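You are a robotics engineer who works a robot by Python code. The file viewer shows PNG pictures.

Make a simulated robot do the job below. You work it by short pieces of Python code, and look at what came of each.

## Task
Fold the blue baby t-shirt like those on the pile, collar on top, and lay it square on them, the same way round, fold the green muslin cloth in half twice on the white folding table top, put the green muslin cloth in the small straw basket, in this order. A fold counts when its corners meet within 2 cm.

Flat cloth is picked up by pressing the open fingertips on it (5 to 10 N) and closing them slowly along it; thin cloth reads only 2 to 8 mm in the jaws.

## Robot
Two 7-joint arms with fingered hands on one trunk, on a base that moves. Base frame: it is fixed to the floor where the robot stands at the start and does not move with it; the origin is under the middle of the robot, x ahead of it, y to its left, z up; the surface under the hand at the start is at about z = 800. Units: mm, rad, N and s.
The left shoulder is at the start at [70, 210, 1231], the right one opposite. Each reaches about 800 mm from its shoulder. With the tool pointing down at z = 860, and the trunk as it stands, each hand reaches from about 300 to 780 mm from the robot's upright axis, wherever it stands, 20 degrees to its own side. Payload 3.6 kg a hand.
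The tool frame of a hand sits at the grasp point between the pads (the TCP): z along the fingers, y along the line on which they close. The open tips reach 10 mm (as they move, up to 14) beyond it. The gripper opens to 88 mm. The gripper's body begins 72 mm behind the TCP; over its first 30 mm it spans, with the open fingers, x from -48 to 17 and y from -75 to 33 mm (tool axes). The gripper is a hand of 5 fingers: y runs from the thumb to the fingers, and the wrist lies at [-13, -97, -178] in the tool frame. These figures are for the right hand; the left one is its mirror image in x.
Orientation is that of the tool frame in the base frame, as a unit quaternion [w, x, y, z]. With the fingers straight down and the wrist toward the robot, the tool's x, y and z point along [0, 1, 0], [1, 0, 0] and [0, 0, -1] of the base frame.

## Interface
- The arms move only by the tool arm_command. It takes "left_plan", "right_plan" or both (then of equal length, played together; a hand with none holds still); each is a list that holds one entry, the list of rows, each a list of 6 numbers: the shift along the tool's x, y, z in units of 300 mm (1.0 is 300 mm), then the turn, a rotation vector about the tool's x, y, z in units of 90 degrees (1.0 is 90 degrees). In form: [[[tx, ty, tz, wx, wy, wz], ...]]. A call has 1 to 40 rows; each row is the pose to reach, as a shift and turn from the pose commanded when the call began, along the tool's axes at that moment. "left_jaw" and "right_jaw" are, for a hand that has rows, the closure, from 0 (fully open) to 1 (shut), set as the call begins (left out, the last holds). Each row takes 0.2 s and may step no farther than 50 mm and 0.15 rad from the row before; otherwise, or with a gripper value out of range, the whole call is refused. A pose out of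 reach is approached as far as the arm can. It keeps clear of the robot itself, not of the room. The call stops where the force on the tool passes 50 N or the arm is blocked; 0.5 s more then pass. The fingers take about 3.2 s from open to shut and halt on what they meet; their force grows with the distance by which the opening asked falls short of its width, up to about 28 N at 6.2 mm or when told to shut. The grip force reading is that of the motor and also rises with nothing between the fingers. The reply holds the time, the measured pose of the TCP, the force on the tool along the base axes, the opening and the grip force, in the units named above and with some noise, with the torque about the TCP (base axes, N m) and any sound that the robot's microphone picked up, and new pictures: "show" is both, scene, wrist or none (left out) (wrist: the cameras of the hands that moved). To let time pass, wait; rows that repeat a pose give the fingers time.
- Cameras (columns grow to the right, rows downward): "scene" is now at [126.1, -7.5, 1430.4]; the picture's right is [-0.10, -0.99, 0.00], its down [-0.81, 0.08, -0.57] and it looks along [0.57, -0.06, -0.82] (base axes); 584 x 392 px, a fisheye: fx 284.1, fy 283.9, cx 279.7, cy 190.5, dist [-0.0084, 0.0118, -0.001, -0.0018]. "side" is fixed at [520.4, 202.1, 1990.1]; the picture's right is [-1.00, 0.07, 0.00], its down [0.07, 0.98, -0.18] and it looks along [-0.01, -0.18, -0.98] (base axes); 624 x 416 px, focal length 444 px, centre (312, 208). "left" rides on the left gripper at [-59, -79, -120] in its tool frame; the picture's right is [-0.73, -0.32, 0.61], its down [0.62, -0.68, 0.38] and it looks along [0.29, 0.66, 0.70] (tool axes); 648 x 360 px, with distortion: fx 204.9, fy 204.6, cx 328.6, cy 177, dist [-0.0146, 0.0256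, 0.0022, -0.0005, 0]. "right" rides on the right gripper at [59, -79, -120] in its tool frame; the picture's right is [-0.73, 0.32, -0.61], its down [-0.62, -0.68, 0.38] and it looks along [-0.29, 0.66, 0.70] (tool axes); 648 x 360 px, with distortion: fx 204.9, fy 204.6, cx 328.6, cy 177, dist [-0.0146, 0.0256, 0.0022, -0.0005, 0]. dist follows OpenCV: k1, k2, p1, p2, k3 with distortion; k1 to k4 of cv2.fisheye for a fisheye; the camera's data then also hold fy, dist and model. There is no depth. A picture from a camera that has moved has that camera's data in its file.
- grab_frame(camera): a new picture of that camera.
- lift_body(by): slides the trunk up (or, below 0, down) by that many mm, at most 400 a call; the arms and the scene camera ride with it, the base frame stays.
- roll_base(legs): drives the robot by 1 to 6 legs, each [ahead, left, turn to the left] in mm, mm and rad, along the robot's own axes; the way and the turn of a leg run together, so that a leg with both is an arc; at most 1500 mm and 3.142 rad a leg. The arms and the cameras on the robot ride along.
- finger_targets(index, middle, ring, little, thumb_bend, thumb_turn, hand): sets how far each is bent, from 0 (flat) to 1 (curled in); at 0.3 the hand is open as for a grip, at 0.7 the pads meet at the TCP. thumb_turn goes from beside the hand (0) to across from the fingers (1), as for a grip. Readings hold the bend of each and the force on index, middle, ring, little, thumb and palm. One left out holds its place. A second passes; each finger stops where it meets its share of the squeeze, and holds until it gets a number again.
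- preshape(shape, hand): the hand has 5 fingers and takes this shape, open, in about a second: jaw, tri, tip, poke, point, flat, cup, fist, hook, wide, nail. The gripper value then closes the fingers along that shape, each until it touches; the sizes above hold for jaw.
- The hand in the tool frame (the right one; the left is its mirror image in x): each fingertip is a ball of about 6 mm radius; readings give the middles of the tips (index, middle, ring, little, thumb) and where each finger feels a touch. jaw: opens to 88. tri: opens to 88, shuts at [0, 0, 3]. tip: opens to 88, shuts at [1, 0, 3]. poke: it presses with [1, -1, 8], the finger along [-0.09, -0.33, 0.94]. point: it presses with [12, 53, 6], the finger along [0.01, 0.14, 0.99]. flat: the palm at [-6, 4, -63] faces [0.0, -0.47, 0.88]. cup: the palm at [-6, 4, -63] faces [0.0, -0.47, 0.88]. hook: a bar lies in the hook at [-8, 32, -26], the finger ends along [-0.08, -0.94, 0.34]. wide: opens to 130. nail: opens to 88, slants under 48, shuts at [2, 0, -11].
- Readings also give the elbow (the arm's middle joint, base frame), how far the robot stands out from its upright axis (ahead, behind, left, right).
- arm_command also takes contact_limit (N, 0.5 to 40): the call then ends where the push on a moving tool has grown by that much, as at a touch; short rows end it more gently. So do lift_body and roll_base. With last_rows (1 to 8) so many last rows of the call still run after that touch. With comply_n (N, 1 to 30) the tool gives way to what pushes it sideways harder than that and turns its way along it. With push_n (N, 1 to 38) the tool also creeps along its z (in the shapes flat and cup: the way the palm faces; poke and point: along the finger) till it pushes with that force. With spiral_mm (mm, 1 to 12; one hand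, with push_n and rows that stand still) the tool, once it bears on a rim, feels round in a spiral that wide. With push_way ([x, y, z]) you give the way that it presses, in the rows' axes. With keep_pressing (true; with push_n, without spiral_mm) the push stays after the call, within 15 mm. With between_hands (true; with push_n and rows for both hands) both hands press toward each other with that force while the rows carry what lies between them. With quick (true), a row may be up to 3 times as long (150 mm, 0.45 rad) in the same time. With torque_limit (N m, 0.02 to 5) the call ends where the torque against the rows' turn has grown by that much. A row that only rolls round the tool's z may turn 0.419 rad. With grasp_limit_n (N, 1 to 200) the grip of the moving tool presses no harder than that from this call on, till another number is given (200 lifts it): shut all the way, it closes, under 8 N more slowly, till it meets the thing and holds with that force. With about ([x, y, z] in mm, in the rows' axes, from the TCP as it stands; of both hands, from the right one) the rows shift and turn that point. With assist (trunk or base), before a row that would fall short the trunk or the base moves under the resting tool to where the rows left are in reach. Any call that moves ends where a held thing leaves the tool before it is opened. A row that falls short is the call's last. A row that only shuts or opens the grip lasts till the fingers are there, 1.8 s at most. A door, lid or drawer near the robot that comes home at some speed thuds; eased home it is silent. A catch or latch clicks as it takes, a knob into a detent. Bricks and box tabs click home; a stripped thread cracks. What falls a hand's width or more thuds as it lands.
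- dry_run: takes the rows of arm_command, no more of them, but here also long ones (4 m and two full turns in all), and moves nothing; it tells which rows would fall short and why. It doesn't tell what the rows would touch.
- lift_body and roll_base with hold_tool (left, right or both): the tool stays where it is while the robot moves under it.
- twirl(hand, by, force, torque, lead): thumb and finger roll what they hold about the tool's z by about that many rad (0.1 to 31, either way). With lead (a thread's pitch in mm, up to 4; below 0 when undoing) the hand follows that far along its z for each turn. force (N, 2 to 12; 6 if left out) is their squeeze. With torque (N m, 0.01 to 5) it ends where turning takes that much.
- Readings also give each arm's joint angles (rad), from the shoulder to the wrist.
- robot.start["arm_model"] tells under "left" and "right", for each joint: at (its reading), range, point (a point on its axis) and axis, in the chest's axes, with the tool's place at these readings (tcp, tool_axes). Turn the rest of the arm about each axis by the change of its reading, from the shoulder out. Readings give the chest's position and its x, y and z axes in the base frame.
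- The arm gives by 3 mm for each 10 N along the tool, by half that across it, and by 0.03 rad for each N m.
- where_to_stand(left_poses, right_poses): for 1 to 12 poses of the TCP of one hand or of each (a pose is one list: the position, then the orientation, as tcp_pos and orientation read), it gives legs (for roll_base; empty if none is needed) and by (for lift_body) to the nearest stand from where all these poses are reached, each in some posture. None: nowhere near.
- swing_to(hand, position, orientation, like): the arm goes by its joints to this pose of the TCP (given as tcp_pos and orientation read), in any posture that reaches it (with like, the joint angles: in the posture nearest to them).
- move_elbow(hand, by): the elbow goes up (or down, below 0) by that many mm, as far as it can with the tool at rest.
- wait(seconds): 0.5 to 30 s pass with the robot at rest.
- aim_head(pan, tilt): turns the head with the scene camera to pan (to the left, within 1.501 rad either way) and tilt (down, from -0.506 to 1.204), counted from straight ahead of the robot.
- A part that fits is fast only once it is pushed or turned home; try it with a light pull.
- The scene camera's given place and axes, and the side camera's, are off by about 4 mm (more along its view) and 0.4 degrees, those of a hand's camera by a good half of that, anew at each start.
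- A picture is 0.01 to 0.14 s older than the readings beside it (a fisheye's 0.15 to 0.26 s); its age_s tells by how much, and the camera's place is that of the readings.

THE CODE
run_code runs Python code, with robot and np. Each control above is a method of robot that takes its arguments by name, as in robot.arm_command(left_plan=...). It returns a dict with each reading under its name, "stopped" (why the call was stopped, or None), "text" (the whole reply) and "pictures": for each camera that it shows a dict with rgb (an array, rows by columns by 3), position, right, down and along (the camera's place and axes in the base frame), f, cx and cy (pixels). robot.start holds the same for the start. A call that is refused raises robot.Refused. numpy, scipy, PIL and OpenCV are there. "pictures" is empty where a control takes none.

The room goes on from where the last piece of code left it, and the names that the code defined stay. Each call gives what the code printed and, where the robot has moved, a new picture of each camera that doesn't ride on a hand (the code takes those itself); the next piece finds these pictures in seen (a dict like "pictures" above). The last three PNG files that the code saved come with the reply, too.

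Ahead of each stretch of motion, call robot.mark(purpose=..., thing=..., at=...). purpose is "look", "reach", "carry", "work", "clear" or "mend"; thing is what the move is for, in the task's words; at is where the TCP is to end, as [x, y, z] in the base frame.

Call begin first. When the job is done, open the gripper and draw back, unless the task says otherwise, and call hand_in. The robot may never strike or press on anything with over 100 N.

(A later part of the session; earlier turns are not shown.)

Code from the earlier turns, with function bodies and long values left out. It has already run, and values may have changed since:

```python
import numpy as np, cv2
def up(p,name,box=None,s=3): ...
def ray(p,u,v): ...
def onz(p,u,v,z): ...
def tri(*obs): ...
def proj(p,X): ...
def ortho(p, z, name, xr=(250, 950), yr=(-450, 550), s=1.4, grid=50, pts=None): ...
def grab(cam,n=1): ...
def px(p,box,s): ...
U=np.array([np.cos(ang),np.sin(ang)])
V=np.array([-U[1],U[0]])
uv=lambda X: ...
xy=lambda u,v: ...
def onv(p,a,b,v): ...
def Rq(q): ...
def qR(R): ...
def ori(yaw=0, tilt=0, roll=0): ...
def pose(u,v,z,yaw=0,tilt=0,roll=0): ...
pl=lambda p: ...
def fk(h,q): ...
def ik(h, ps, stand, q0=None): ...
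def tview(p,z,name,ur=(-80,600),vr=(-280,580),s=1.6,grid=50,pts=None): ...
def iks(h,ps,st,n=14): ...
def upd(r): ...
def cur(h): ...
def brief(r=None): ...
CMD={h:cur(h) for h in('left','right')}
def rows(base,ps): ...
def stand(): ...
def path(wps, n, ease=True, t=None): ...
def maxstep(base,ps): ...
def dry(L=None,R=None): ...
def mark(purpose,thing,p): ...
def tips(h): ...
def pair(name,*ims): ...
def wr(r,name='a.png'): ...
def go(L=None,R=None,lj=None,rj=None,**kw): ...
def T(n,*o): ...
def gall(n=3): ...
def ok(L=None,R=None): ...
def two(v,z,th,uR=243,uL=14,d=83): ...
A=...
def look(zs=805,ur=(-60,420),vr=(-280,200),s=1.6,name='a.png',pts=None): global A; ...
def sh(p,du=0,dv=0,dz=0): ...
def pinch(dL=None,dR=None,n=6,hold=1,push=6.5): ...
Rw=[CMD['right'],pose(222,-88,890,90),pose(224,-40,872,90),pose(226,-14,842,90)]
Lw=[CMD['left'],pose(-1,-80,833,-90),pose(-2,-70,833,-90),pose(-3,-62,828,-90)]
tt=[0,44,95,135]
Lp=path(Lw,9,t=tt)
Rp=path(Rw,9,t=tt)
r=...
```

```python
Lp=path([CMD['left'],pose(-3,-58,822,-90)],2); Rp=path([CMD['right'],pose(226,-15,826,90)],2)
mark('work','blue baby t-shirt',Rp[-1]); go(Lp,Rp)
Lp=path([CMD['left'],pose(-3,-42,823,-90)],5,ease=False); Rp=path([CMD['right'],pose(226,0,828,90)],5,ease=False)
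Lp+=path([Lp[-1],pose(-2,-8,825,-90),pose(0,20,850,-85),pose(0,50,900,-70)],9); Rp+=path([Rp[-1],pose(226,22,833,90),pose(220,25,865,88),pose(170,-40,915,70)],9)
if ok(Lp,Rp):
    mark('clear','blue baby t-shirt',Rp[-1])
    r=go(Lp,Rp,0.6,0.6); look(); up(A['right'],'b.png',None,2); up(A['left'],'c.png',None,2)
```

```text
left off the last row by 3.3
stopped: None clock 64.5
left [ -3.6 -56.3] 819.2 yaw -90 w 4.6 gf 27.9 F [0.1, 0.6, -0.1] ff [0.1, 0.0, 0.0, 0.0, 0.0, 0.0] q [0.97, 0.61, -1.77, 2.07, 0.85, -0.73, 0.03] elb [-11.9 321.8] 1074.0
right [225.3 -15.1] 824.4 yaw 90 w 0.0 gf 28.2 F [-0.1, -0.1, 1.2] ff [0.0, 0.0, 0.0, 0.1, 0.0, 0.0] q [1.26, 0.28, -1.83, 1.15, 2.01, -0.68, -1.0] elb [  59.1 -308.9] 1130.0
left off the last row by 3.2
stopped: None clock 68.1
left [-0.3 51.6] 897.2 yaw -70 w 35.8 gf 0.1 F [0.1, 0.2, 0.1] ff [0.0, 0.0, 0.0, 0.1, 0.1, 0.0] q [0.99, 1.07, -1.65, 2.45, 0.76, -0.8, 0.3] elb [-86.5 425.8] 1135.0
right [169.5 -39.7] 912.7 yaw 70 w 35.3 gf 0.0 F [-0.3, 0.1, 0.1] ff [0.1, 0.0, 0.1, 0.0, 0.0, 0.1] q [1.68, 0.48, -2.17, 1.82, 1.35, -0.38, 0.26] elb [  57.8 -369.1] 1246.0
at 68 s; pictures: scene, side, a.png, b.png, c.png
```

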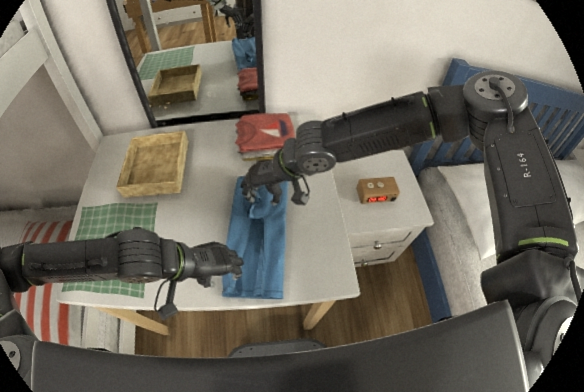

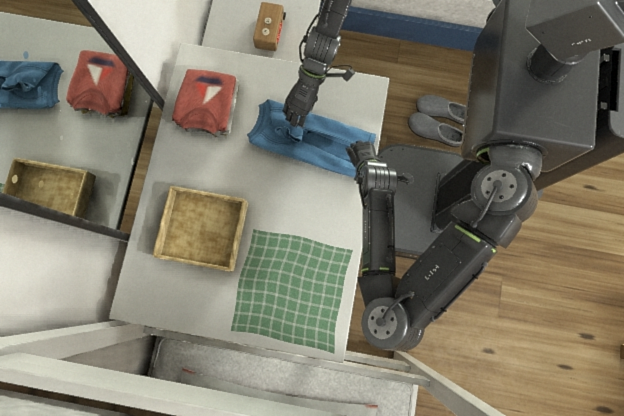

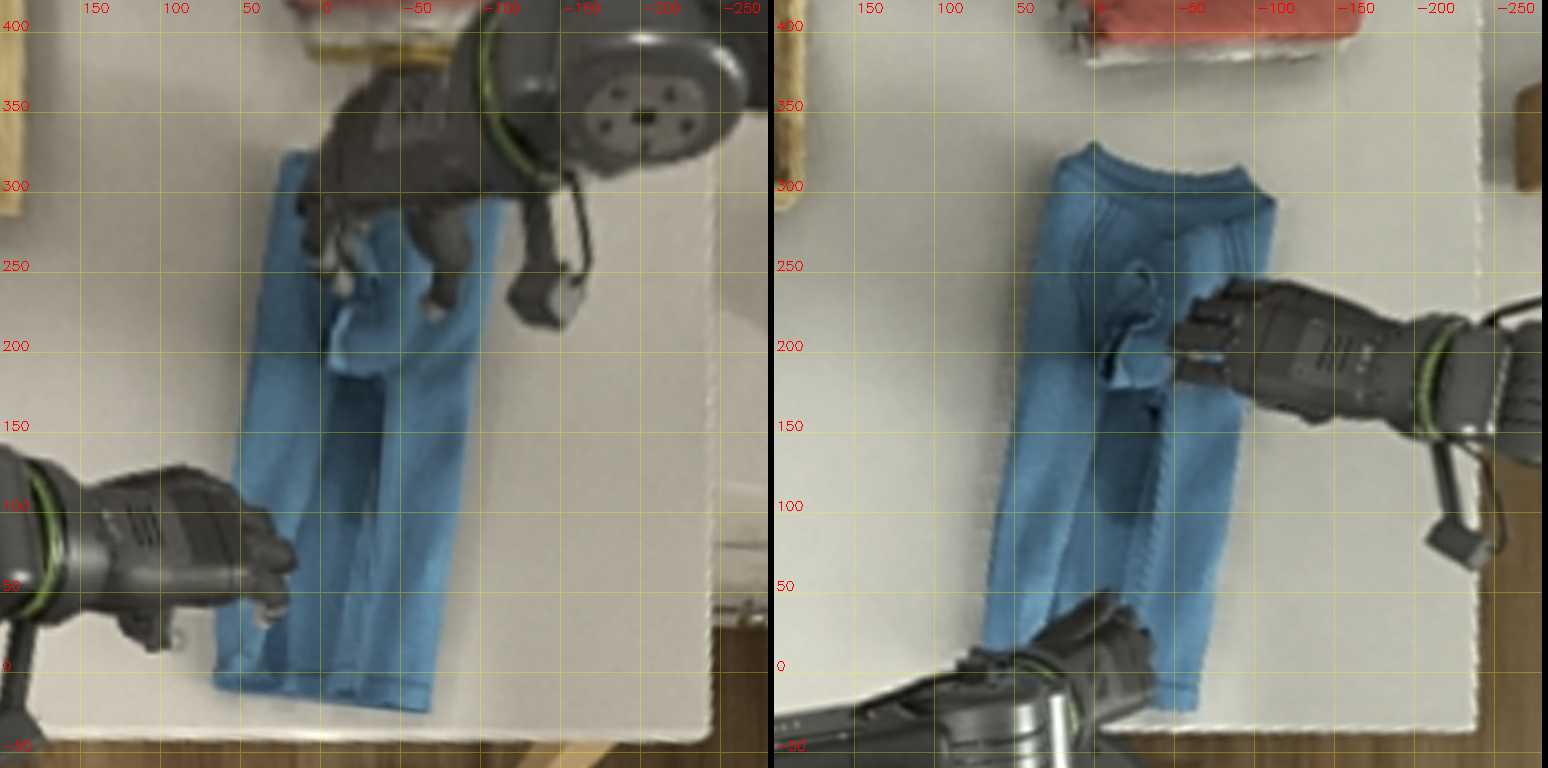

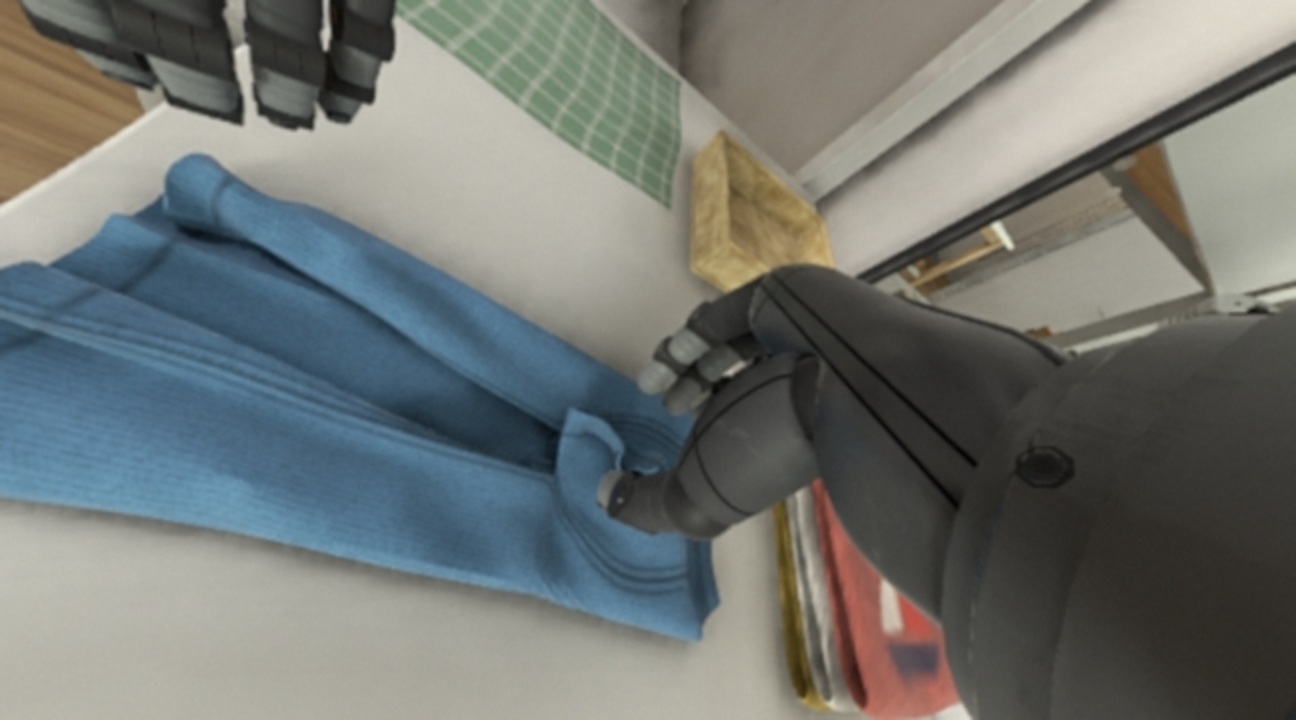

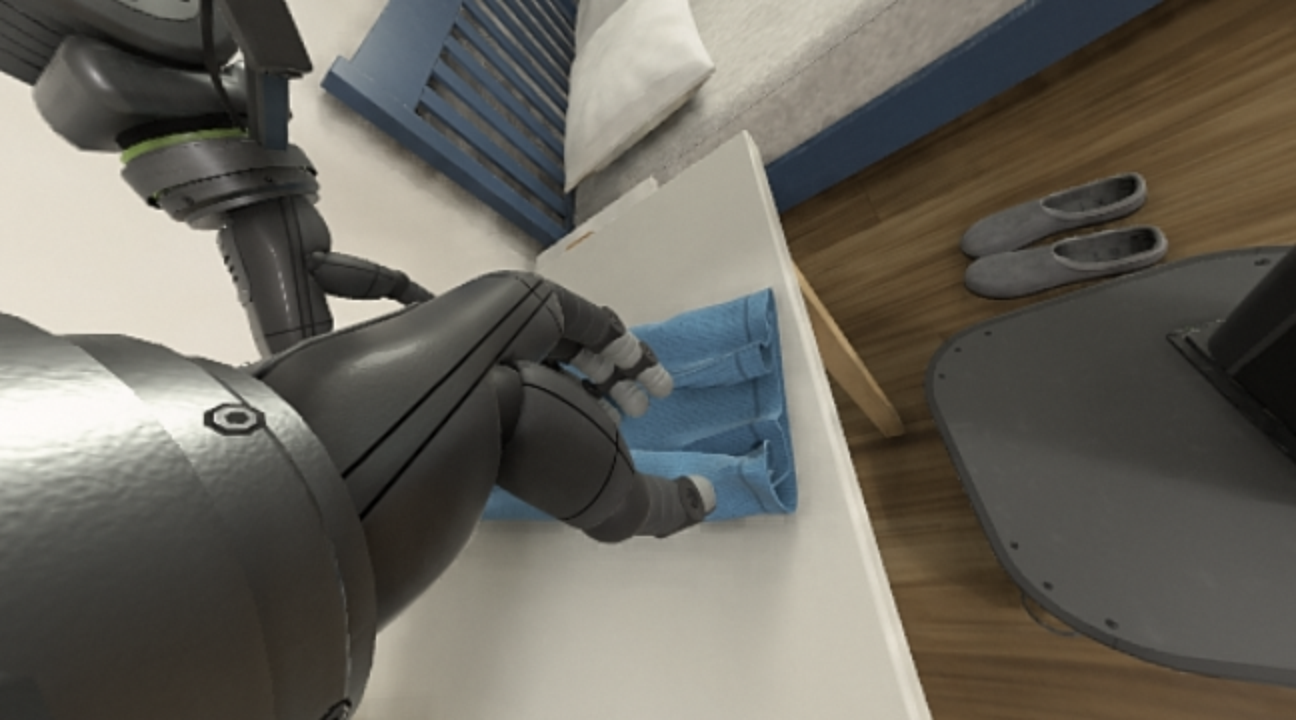

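```python
up(A['side'],'a.png',(235,85,395,195),8); up(A['scene'],'b.png',(205,160,305,310),7); up(A['right'],'c.png',(220,150,400,330),6)
```

```text
at 68 s; pictures: a.png, b.png, c.png
```

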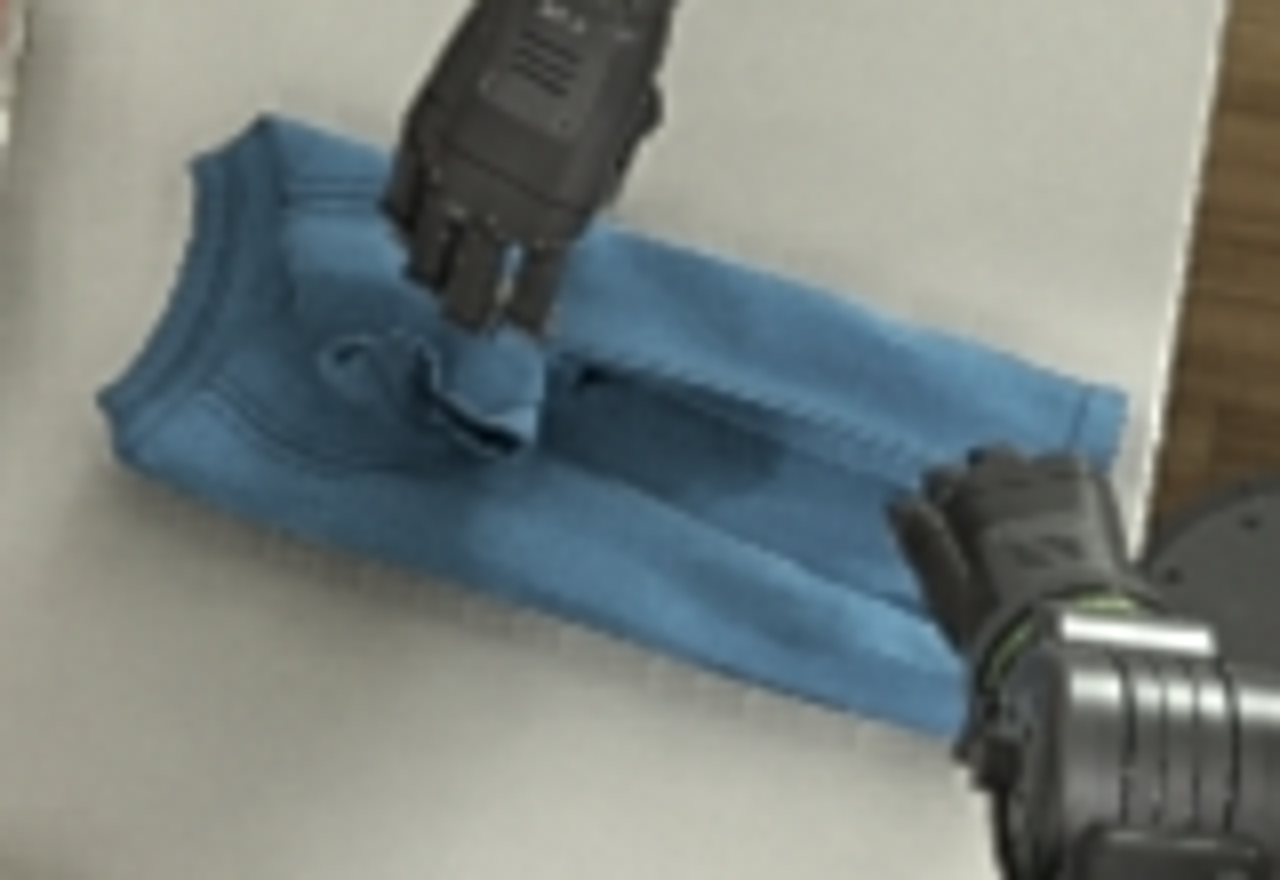

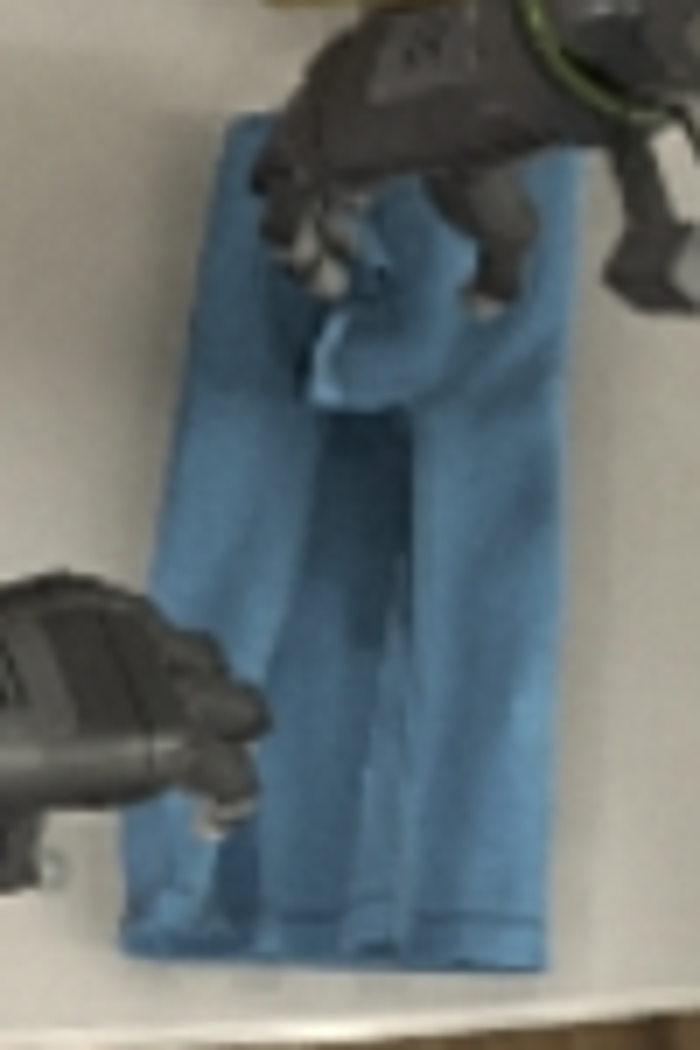

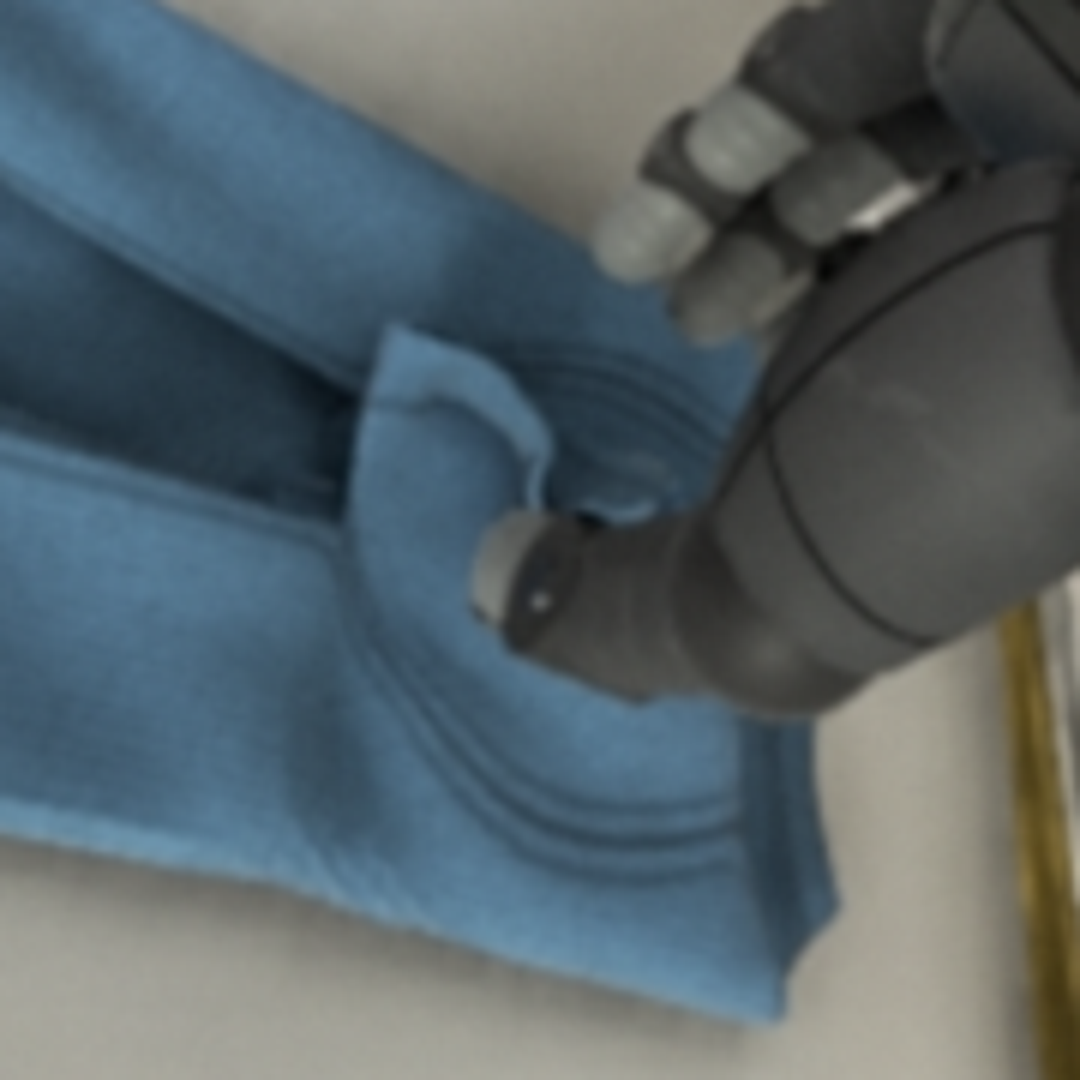

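```python
sd=px(A['side'],(235,85),8); sc=px(A['scene'],(205,160),7); rt=px(A['right'],(220,150),6)
T('cuff corner',sd(528,445),sc(312,400),rt(392,322))
T('cuff mid',sd(418,340),rt(540,480))
T('armpit',sd(562,352),sc(412,405),rt(335,545))
T('shoulderR',sd(265,115),rt(782,1020)); T('neckR',sd(192,162),rt(838,908))
T('hemR',sd(1125,395),sc(546,968))
```

```text
cuff corner [176.9  -3. ] 827.6 [2.0, 4.1, 2.7]
cuff mid [216.  -26.7] 830.1 [6.3, 6.3]
armpit [174.6 -40.7] 820.9 [2.9, 2.2, 1.1]
shoulderR [ 292.7 -111.2] 809.6 [0.2, 0.2]
neckR [315.7 -91.4] 803.3 [0.6, 0.6]
hemR [-23.1 -67.9] 795.6 [1.3, 1.3]
at 68 s; pictures: none, as the robot has not moved
```

```python
SA=-7.5; S0=np.array([-17.,-1.])
def sp(s,t,z,yaw=0,tilt=0,roll=0):
    a=np.radians(SA); return pose(S0[0]+s*np.cos(a)-t*np.sin(a),S0[1]+s*np.sin(a)+t*np.cos(a),z,yaw+SA,tilt,roll)
gL=sp(24,46,819,-30); gR=sp(24,-46,819,30)
Lp=path([CMD['left'],sp(24,52,875,-36),sp(24,46,835,-30),gL],13,t=[0,70,110,126]); Rp=path([CMD['right'],sp(45,-58,880,34),sp(24,-46,835,30),gR],13,t=[0,70,110,126])
print(ok(Lp,Rp))
tview(A['left'],808,'a.png',(-60,100),(-110,110),5,20,[uv(p[0]+p[1].apply(t)) for p,ts in((gL,[[-5,21,3],[9,21,3],[23,21,0],[0,-21,3]]),(gR,[[5,21,3],[-9,21,3],[-23,21,0],[0,-21,3]])) for t in ts]);
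```

```text
True
at 68 s; pictures: scene, side, a.png
```

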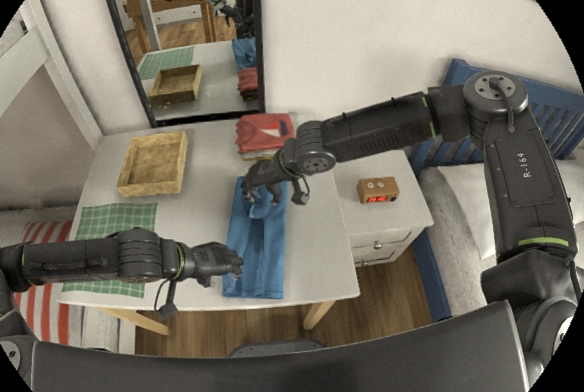

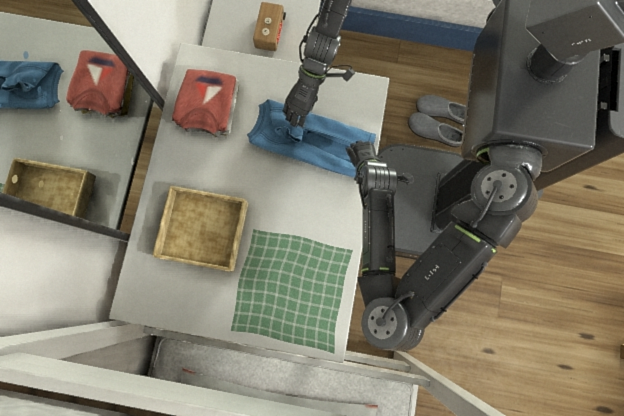

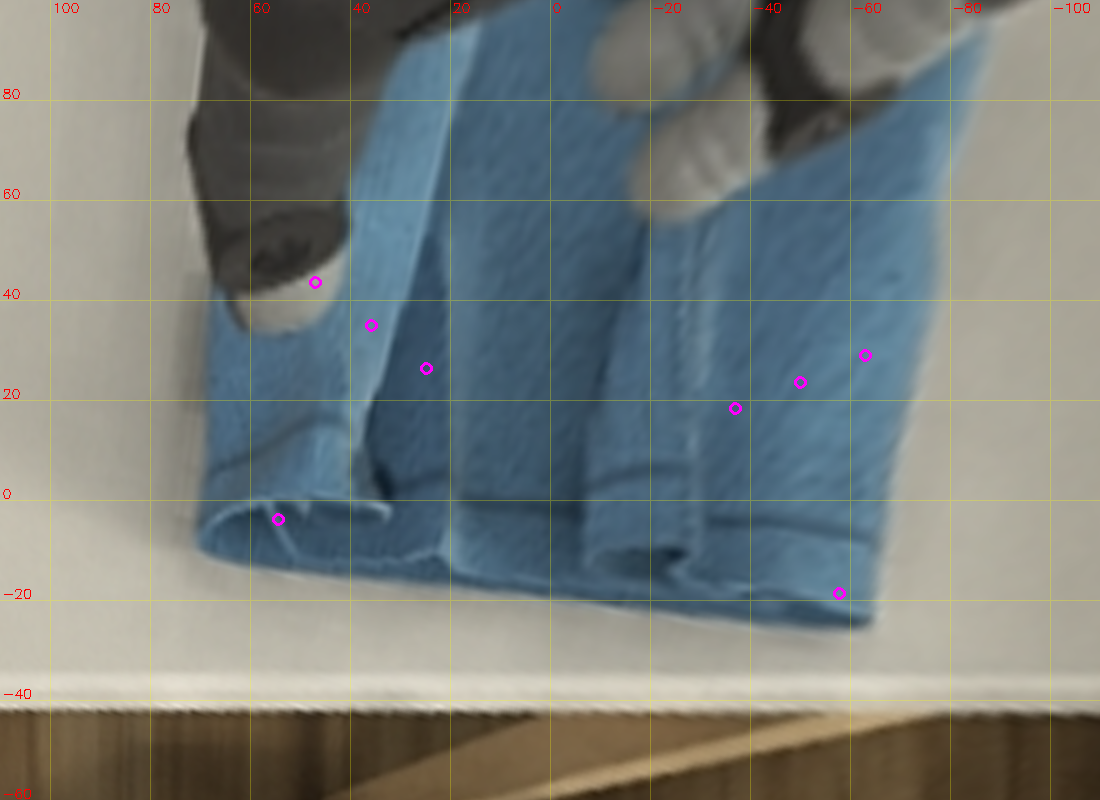

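```python
gL=sp(24,49,819,-30); gR=sp(24,-45,818,30)
Lp=path([CMD['left'],sp(24,54,875,-36),sp(24,49,835,-30),gL],13,t=[0,70,110,126]); Rp=path([CMD['right'],sp(45,-58,880,34),sp(24,-45,835,30),gR],13,t=[0,70,110,126])
if ok(Lp,Rp):
    mark('reach','blue baby t-shirt',gR)
    go(Lp,Rp,0.64,0.64)
    r=go([gL]*3,[gR]*3,push_n=7,show='wrist'); print(tips('left'),tips('right')); wr(r)
```

```text
left off the last row by 3.0
stopped: None clock 71.2
left [12.6 46.2] 816.6 yaw -37 w 29.6 gf 0.1 F [0.7, -0.5, 0.4] ff [0.0, 0.0, 0.1, 0.1, 0.0, 0.1] q [0.63, 0.91, -1.58, 2.31, 0.09, -1.02, 1.0] elb [-105.6  395.2] 1061.0
right [  0.  -49.4] 815.7 yaw 23 w 31.3 gf 0.1 F [-0.1, 0.3, 1.0] ff [0.0, 0.0, 0.0, 0.0, 0.0, 0.0] q [1.3, 0.27, -2.34, 2.23, 0.16, -1.4, 2.05] elb [  58.9 -312.1] 1132.0
left off the last row by 6.0
right off the last row by 4.0
stopped: None clock 72.1
left [12.4 46.2] 813.3 yaw -37 w 29.9 gf 0.1 F [1.1, -0.4, 4.5] ff [0.1, 0.0, 0.0, 0.0, 0.0, 0.1] q [0.62, 0.91, -1.58, 2.3, 0.08, -1.01, 1.0] elb [-106.6  394.9] 1060.0
right [ -0.1 -49.2] 814.2 yaw 23 w 31.1 gf 0.0 F [0.5, 0.1, 3.7] ff [0.1, 0.0, 0.0, 0.0, 0.0, 0.1] q [1.3, 0.27, -2.34, 2.23, 0.15, -1.4, 2.05] elb [  58.9 -312.1] 1131.0
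[[ 26.5  29.7 809.2]
 [ 35.7  40.8 809.9]
 [ 44.1  51.1 813.1]
 [ 52.7  60.  823.9]
 [ -5.1  59.4 810.6]] [[ 18.4 -36.2 809.5]
 [ 23.8 -48.7 809.7]
 [ 29.7 -62.2 814.5]
 [ 36.1 -73.2 823.9]
 [-20.2 -57.5 812.2]]
at 72 s; pictures: scene, side, a.png
```

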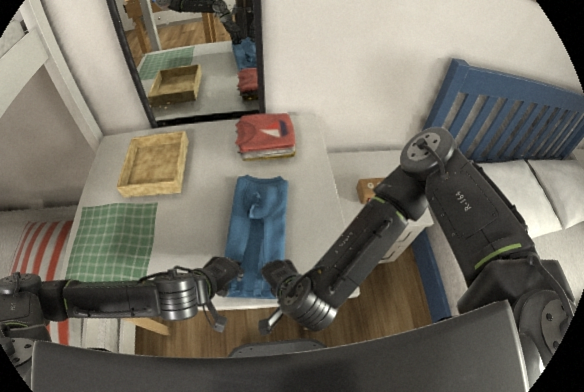

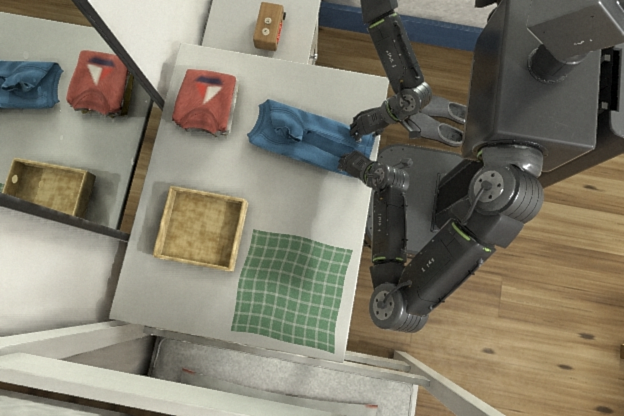

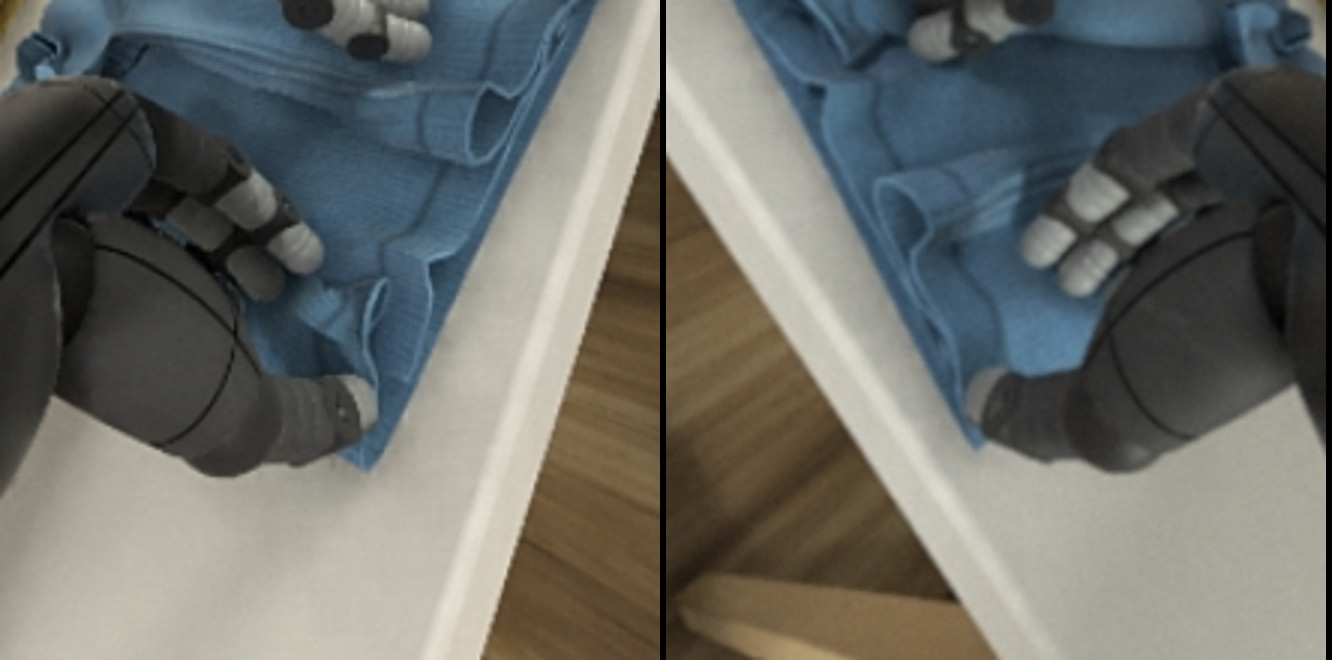

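```python
go([CMD['left']]*2,[CMD['right']]*2,push_n=8)
r=pinch((10,-1),(10,-1),n=5,hold=2,push=7); wr(r,'b.png')
def arc(t,yaw): return [sp(48,t,850,yaw,0),sp(95,t,905,yaw,-3),sp(160,t,928,yaw,-8),sp(225,t,908,yaw,-14),sp(268,t,868,yaw,-18)]
Lw=[CMD['left']]+arc(49,-30); Rw=[CMD['right']]+arc(-45,30)
tt=[0,42,112,180,248,306]
Lp=path(Lw,18,t=tt); Rp=path(Rw,18,t=tt)
if ok(Lp,Rp):
    mark('work','blue baby t-shirt',Rp[-1])
    r=go(Lp[:6],Rp[:6],show='wrist'); wr(r,'c.png')
```

```text
stopped: None clock 73.2
left [12.8 46.5] 813.2 yaw -37 w 30.7 gf 0.1 F [1.8, 0.1, 7.0] ff [0.0, 0.0, 0.0, 0.0, 0.1, 0.0] q [0.62, 0.91, -1.58, 2.3, 0.08, -1.01, 1.0] elb [-106.6  394.9] 1060.0
right [  0.5 -49.1] 813.5 yaw 23 w 31.4 gf 0.1 F [0.3, 1.2, 5.5] ff [0.0, 0.0, 0.0, 0.0, 0.1, 0.0] q [1.3, 0.27, -2.34, 2.22, 0.15, -1.39, 2.05] elb [  57.9 -312.3] 1131.0
stopped: None clock 75.3
left [21.6 44.6] 812.3 yaw -37 w 0.0 gf 27.9 F [-1.2, 1.2, 6.8] ff [0.0, 0.0, 0.1, 0.0, 0.1, 0.1] q [0.64, 0.9, -1.57, 2.27, 0.12, -1.0, 0.99] elb [-101.7  392. ] 1060.0
right [  9.7 -49.8] 813.3 yaw 23 w 0.0 gf 27.5 F [-1.0, 0.5, 6.3] ff [0.0, 0.0, 0.1, 0.0, 0.0, 0.1] q [1.31, 0.29, -2.33, 2.21, 0.16, -1.36, 2.03] elb [  58.9 -316.2] 1135.0
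right off the last row by 3.7
stopped: None clock 78.1
left [67.5 38.1] 888.4 yaw -37 w 0.0 gf 28.4 F [-0.1, 0.7, -1.0] ff [0.1, 0.0, 0.0, 0.0, 0.1, 0.1] q [0.86, 0.87, -1.46, 2.34, 0.48, -1.15, 0.88] elb [-62.4 387.5] 1090.0
right [ 54.7 -56.5] 887.1 yaw 23 w 0.0 gf 28.0 F [0.7, 0.6, -0.1] ff [0.1, 0.1, 0.0, 0.0, 0.0, 0.0] q [1.55, 0.39, -2.21, 2.3, 0.44, -1.25, 1.9] elb [  66.7 -343.1] 1208.0
at 78 s; pictures: scene, side, b.png, c.png
```

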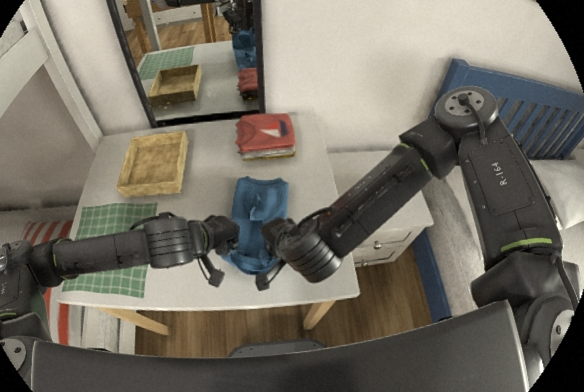

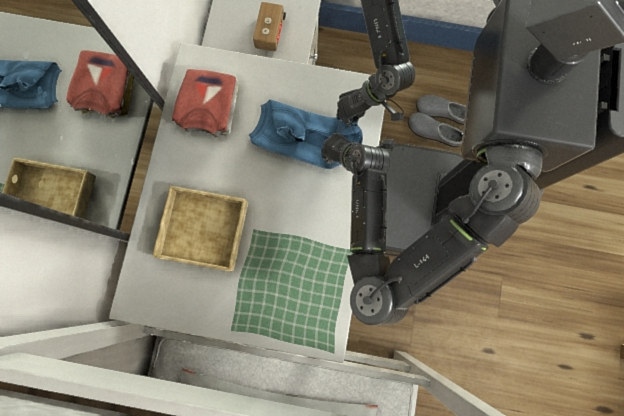

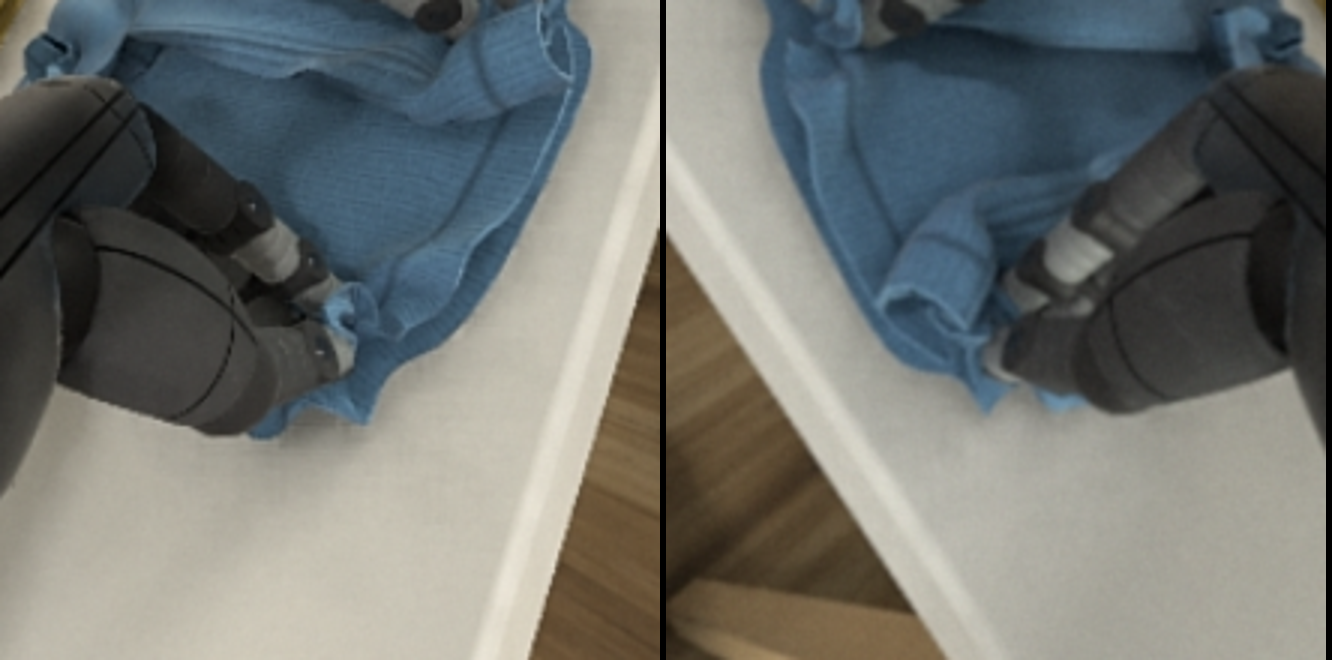

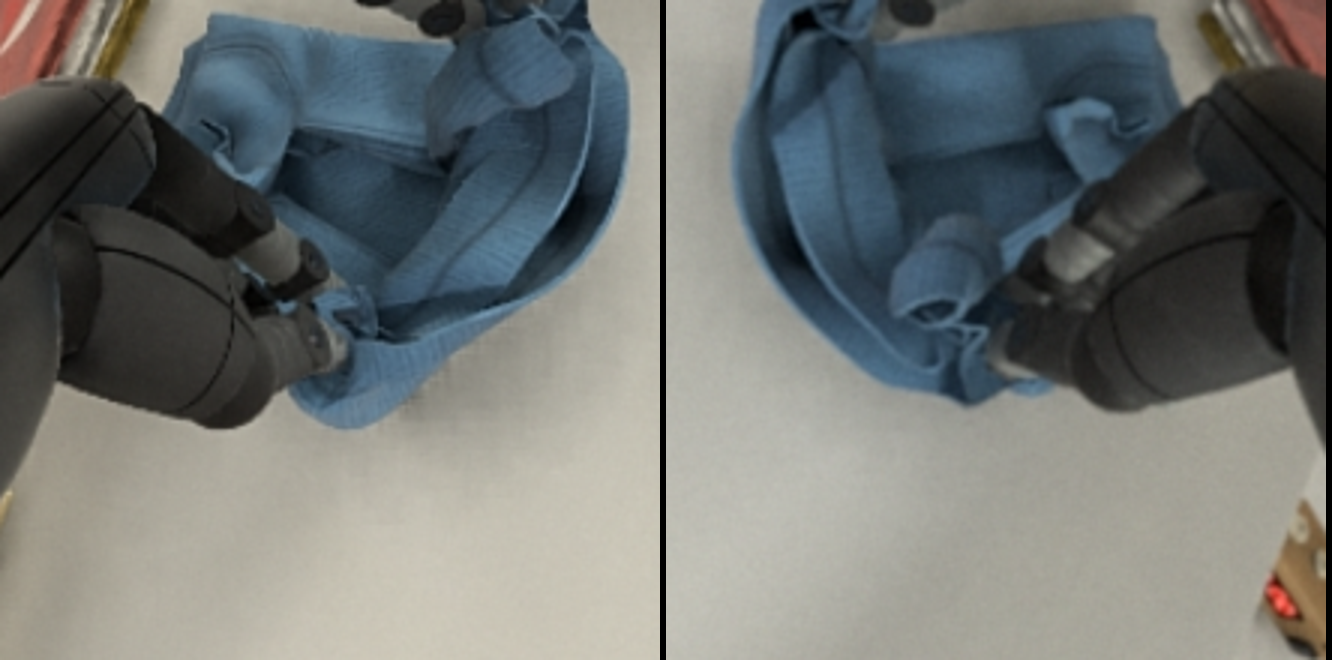

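```python
CMD['left']=Lp[5]; CMD['right']=Rp[5]
def arc(t,yaw,s): return [sp(110,t+s*6,915,yaw,-3),sp(165,t+s*10,928,yaw,-8),sp(228,t+s*11,908,yaw,-14),sp(270,t+s*11,872,yaw,-18)]
Lw=[CMD['left']]+arc(48,-30,1); Rw=[CMD['right']]+arc(-47,30,-1)
tt=[0,42,98,164,220]
Lp=path(Lw,13,t=tt); Rp=path(Rw,13,t=tt)
if ok(Lp,Rp):
    mark('work','blue baby t-shirt',Rp[-1])
    r=go(Lp,Rp); look(); up(A['right'],'b.png',None,2); up(A['left'],'c.png',None,2)
```

```text
left off the last row by 3.2
right off the last row by 3.6
stopped: None clock 81.3
left [259.5  23.7] 869.4 yaw -37 w 0.0 gf 28.2 F [-0.5, 0.3, 0.3] ff [0.1, 0.1, 0.0, 0.0, 0.0, 0.1] q [1.14, 0.42, -1.41, 1.36, 1.09, -1.14, 0.3] elb [ 37.4 269.3] 1113.0
right [243.8 -94.3] 868.5 yaw 23 w 0.0 gf 28.3 F [0.2, 1.4, 1.1] ff [0.1, 0.0, 0.1, 0.0, 0.1, 0.1] q [1.6, 0.33, -2.16, 1.46, 1.37, -0.77, 0.9] elb [  71.8 -326.3] 1224.0
at 81 s; pictures: scene, side, a.png, b.png, c.png
```

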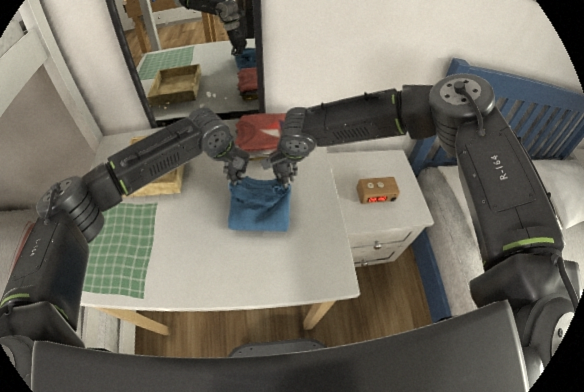

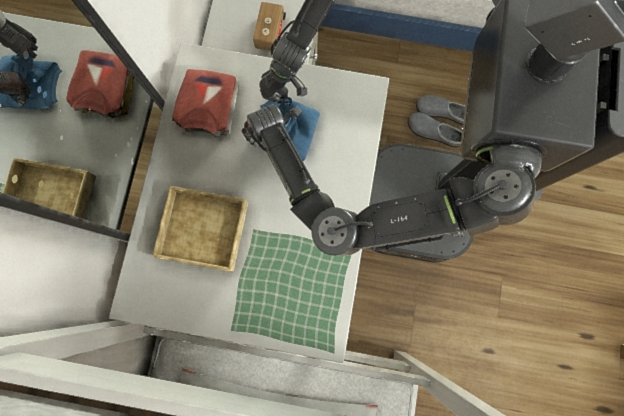

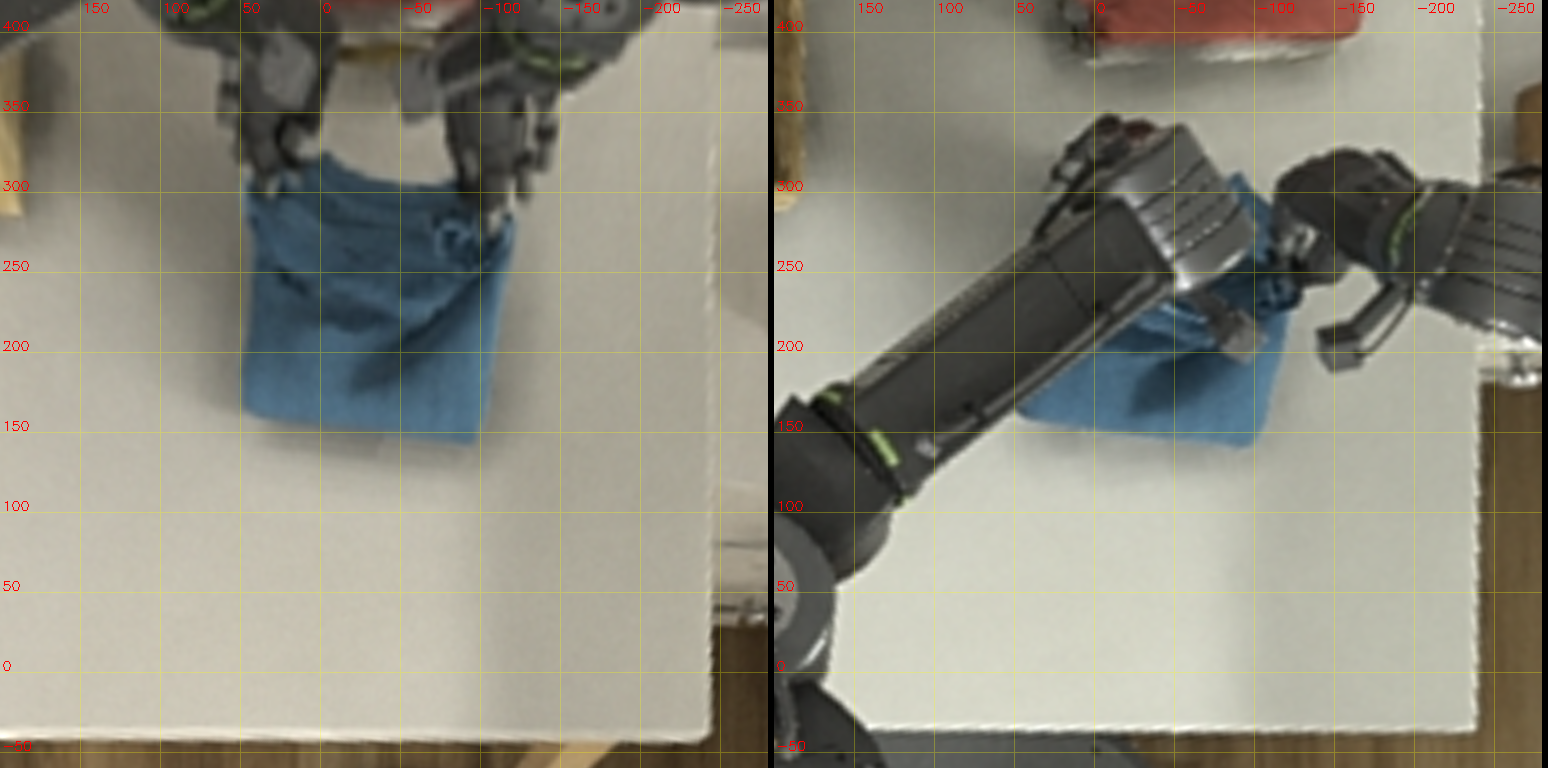

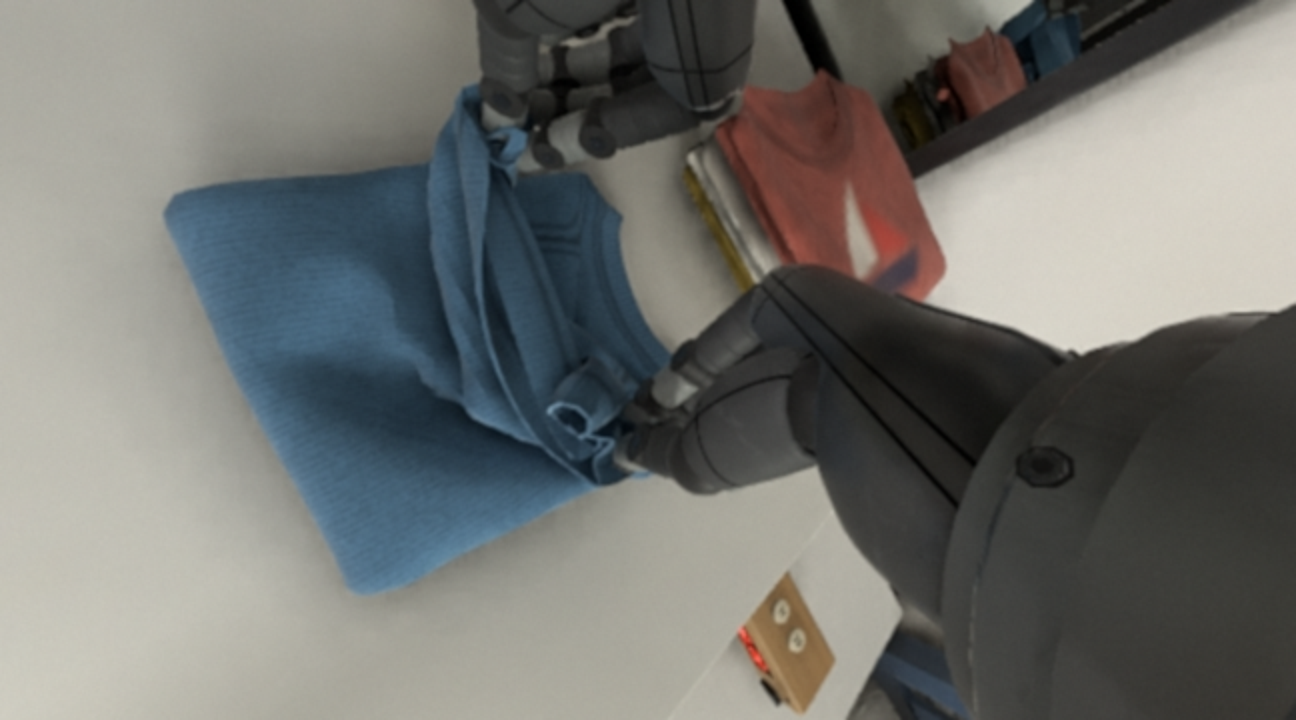

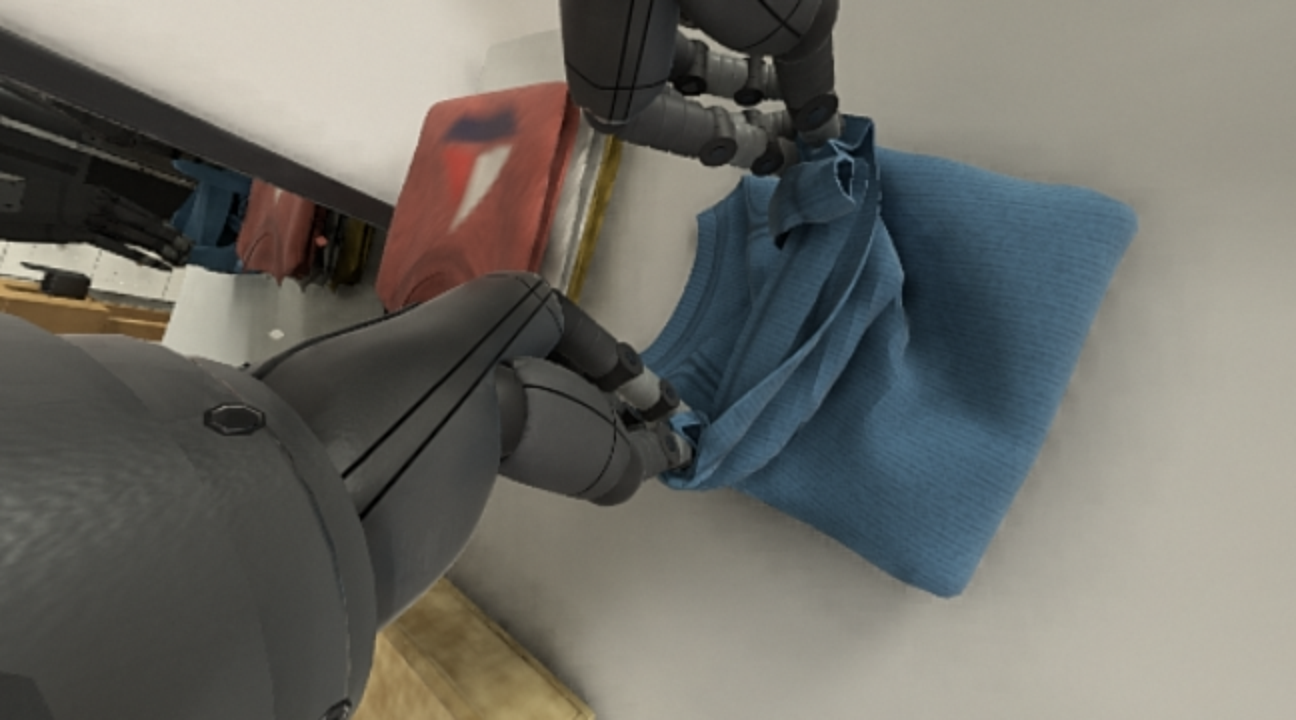

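```python
Lp=path([CMD['left'],sp(272,51,838,-30,-4)],5); Rp=path([CMD['right'],sp(272,-50,838,30,-4)],5)
mark('work','blue baby t-shirt',Rp[-1])
if ok(Lp,Rp): go(Lp,Rp)
Lp=path([CMD['left'],sp(287,45,839,-30,3)],5,ease=False); Rp=path([CMD['right'],sp(287,-44,839,30,3)],5,ease=False)
Lp+=path([Lp[-1],sp(320,45,842,-30,10),sp(322,58,875,-28,12),sp(230,60,930,-15,14)],11); Rp+=path([Rp[-1],sp(320,-44,842,30,10),sp(322,-62,875,30,10),sp(230,-170,950,35,5)],11)
if ok(Lp,Rp):
    mark('clear','blue baby t-shirt',Lp[-1])
    r=go(Lp,Rp,0.6,0.6); look(); up(A['right'],'b.png',None,2); up(A['left'],'c.png',None,2)
```

```text
left off the last row by 3.5
right off the last row by 3.8
stopped: None clock 82.8
left [261.1  15.5] 835.4 yaw -37 w 0.0 gf 28.1 F [0.2, -0.2, 0.6] ff [0.0, 0.1, 0.0, 0.1, 0.0, 0.1] q [1.01, 0.5, -1.42, 1.46, 0.88, -0.85, 0.4] elb [ 12.9 293. ] 1086.0
right [246.5 -87.3] 834.4 yaw 22 w 0.0 gf 28.4 F [0.3, 0.0, 1.3] ff [0.1, 0.1, 0.0, 0.0, 0.0, 0.0] q [1.47, 0.4, -2.13, 1.56, 0.77, -0.69, 1.31] elb [  62.6 -347.2] 1186.0
right off the last row by 3.7
stopped: None clock 87.1
left [220.1  29. ] 927.5 yaw -22 w 36.2 gf 0.0 F [0.3, -0.2, -0.1] ff [0.0, 0.1, 0.0, 0.0, 0.0, 0.0] q [0.81, 0.72, -1.19, 2.03, 0.34, -1.06, 0.93] elb [-41.  351.6] 1066.0
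right [ 189.6 -200.6] 946.5 yaw 28 w 35.6 gf 0.0 F [0.5, 0.2, 0.4] ff [0.0, 0.1, 0.0, 0.0, 0.1, 0.0] q [1.72, 0.99, -2.15, 2.14, 0.64, -0.67, 1.17] elb [ -36.6 -493.9] 1242.0
at 87 s; pictures: scene, side, a.png, b.png, c.png
```

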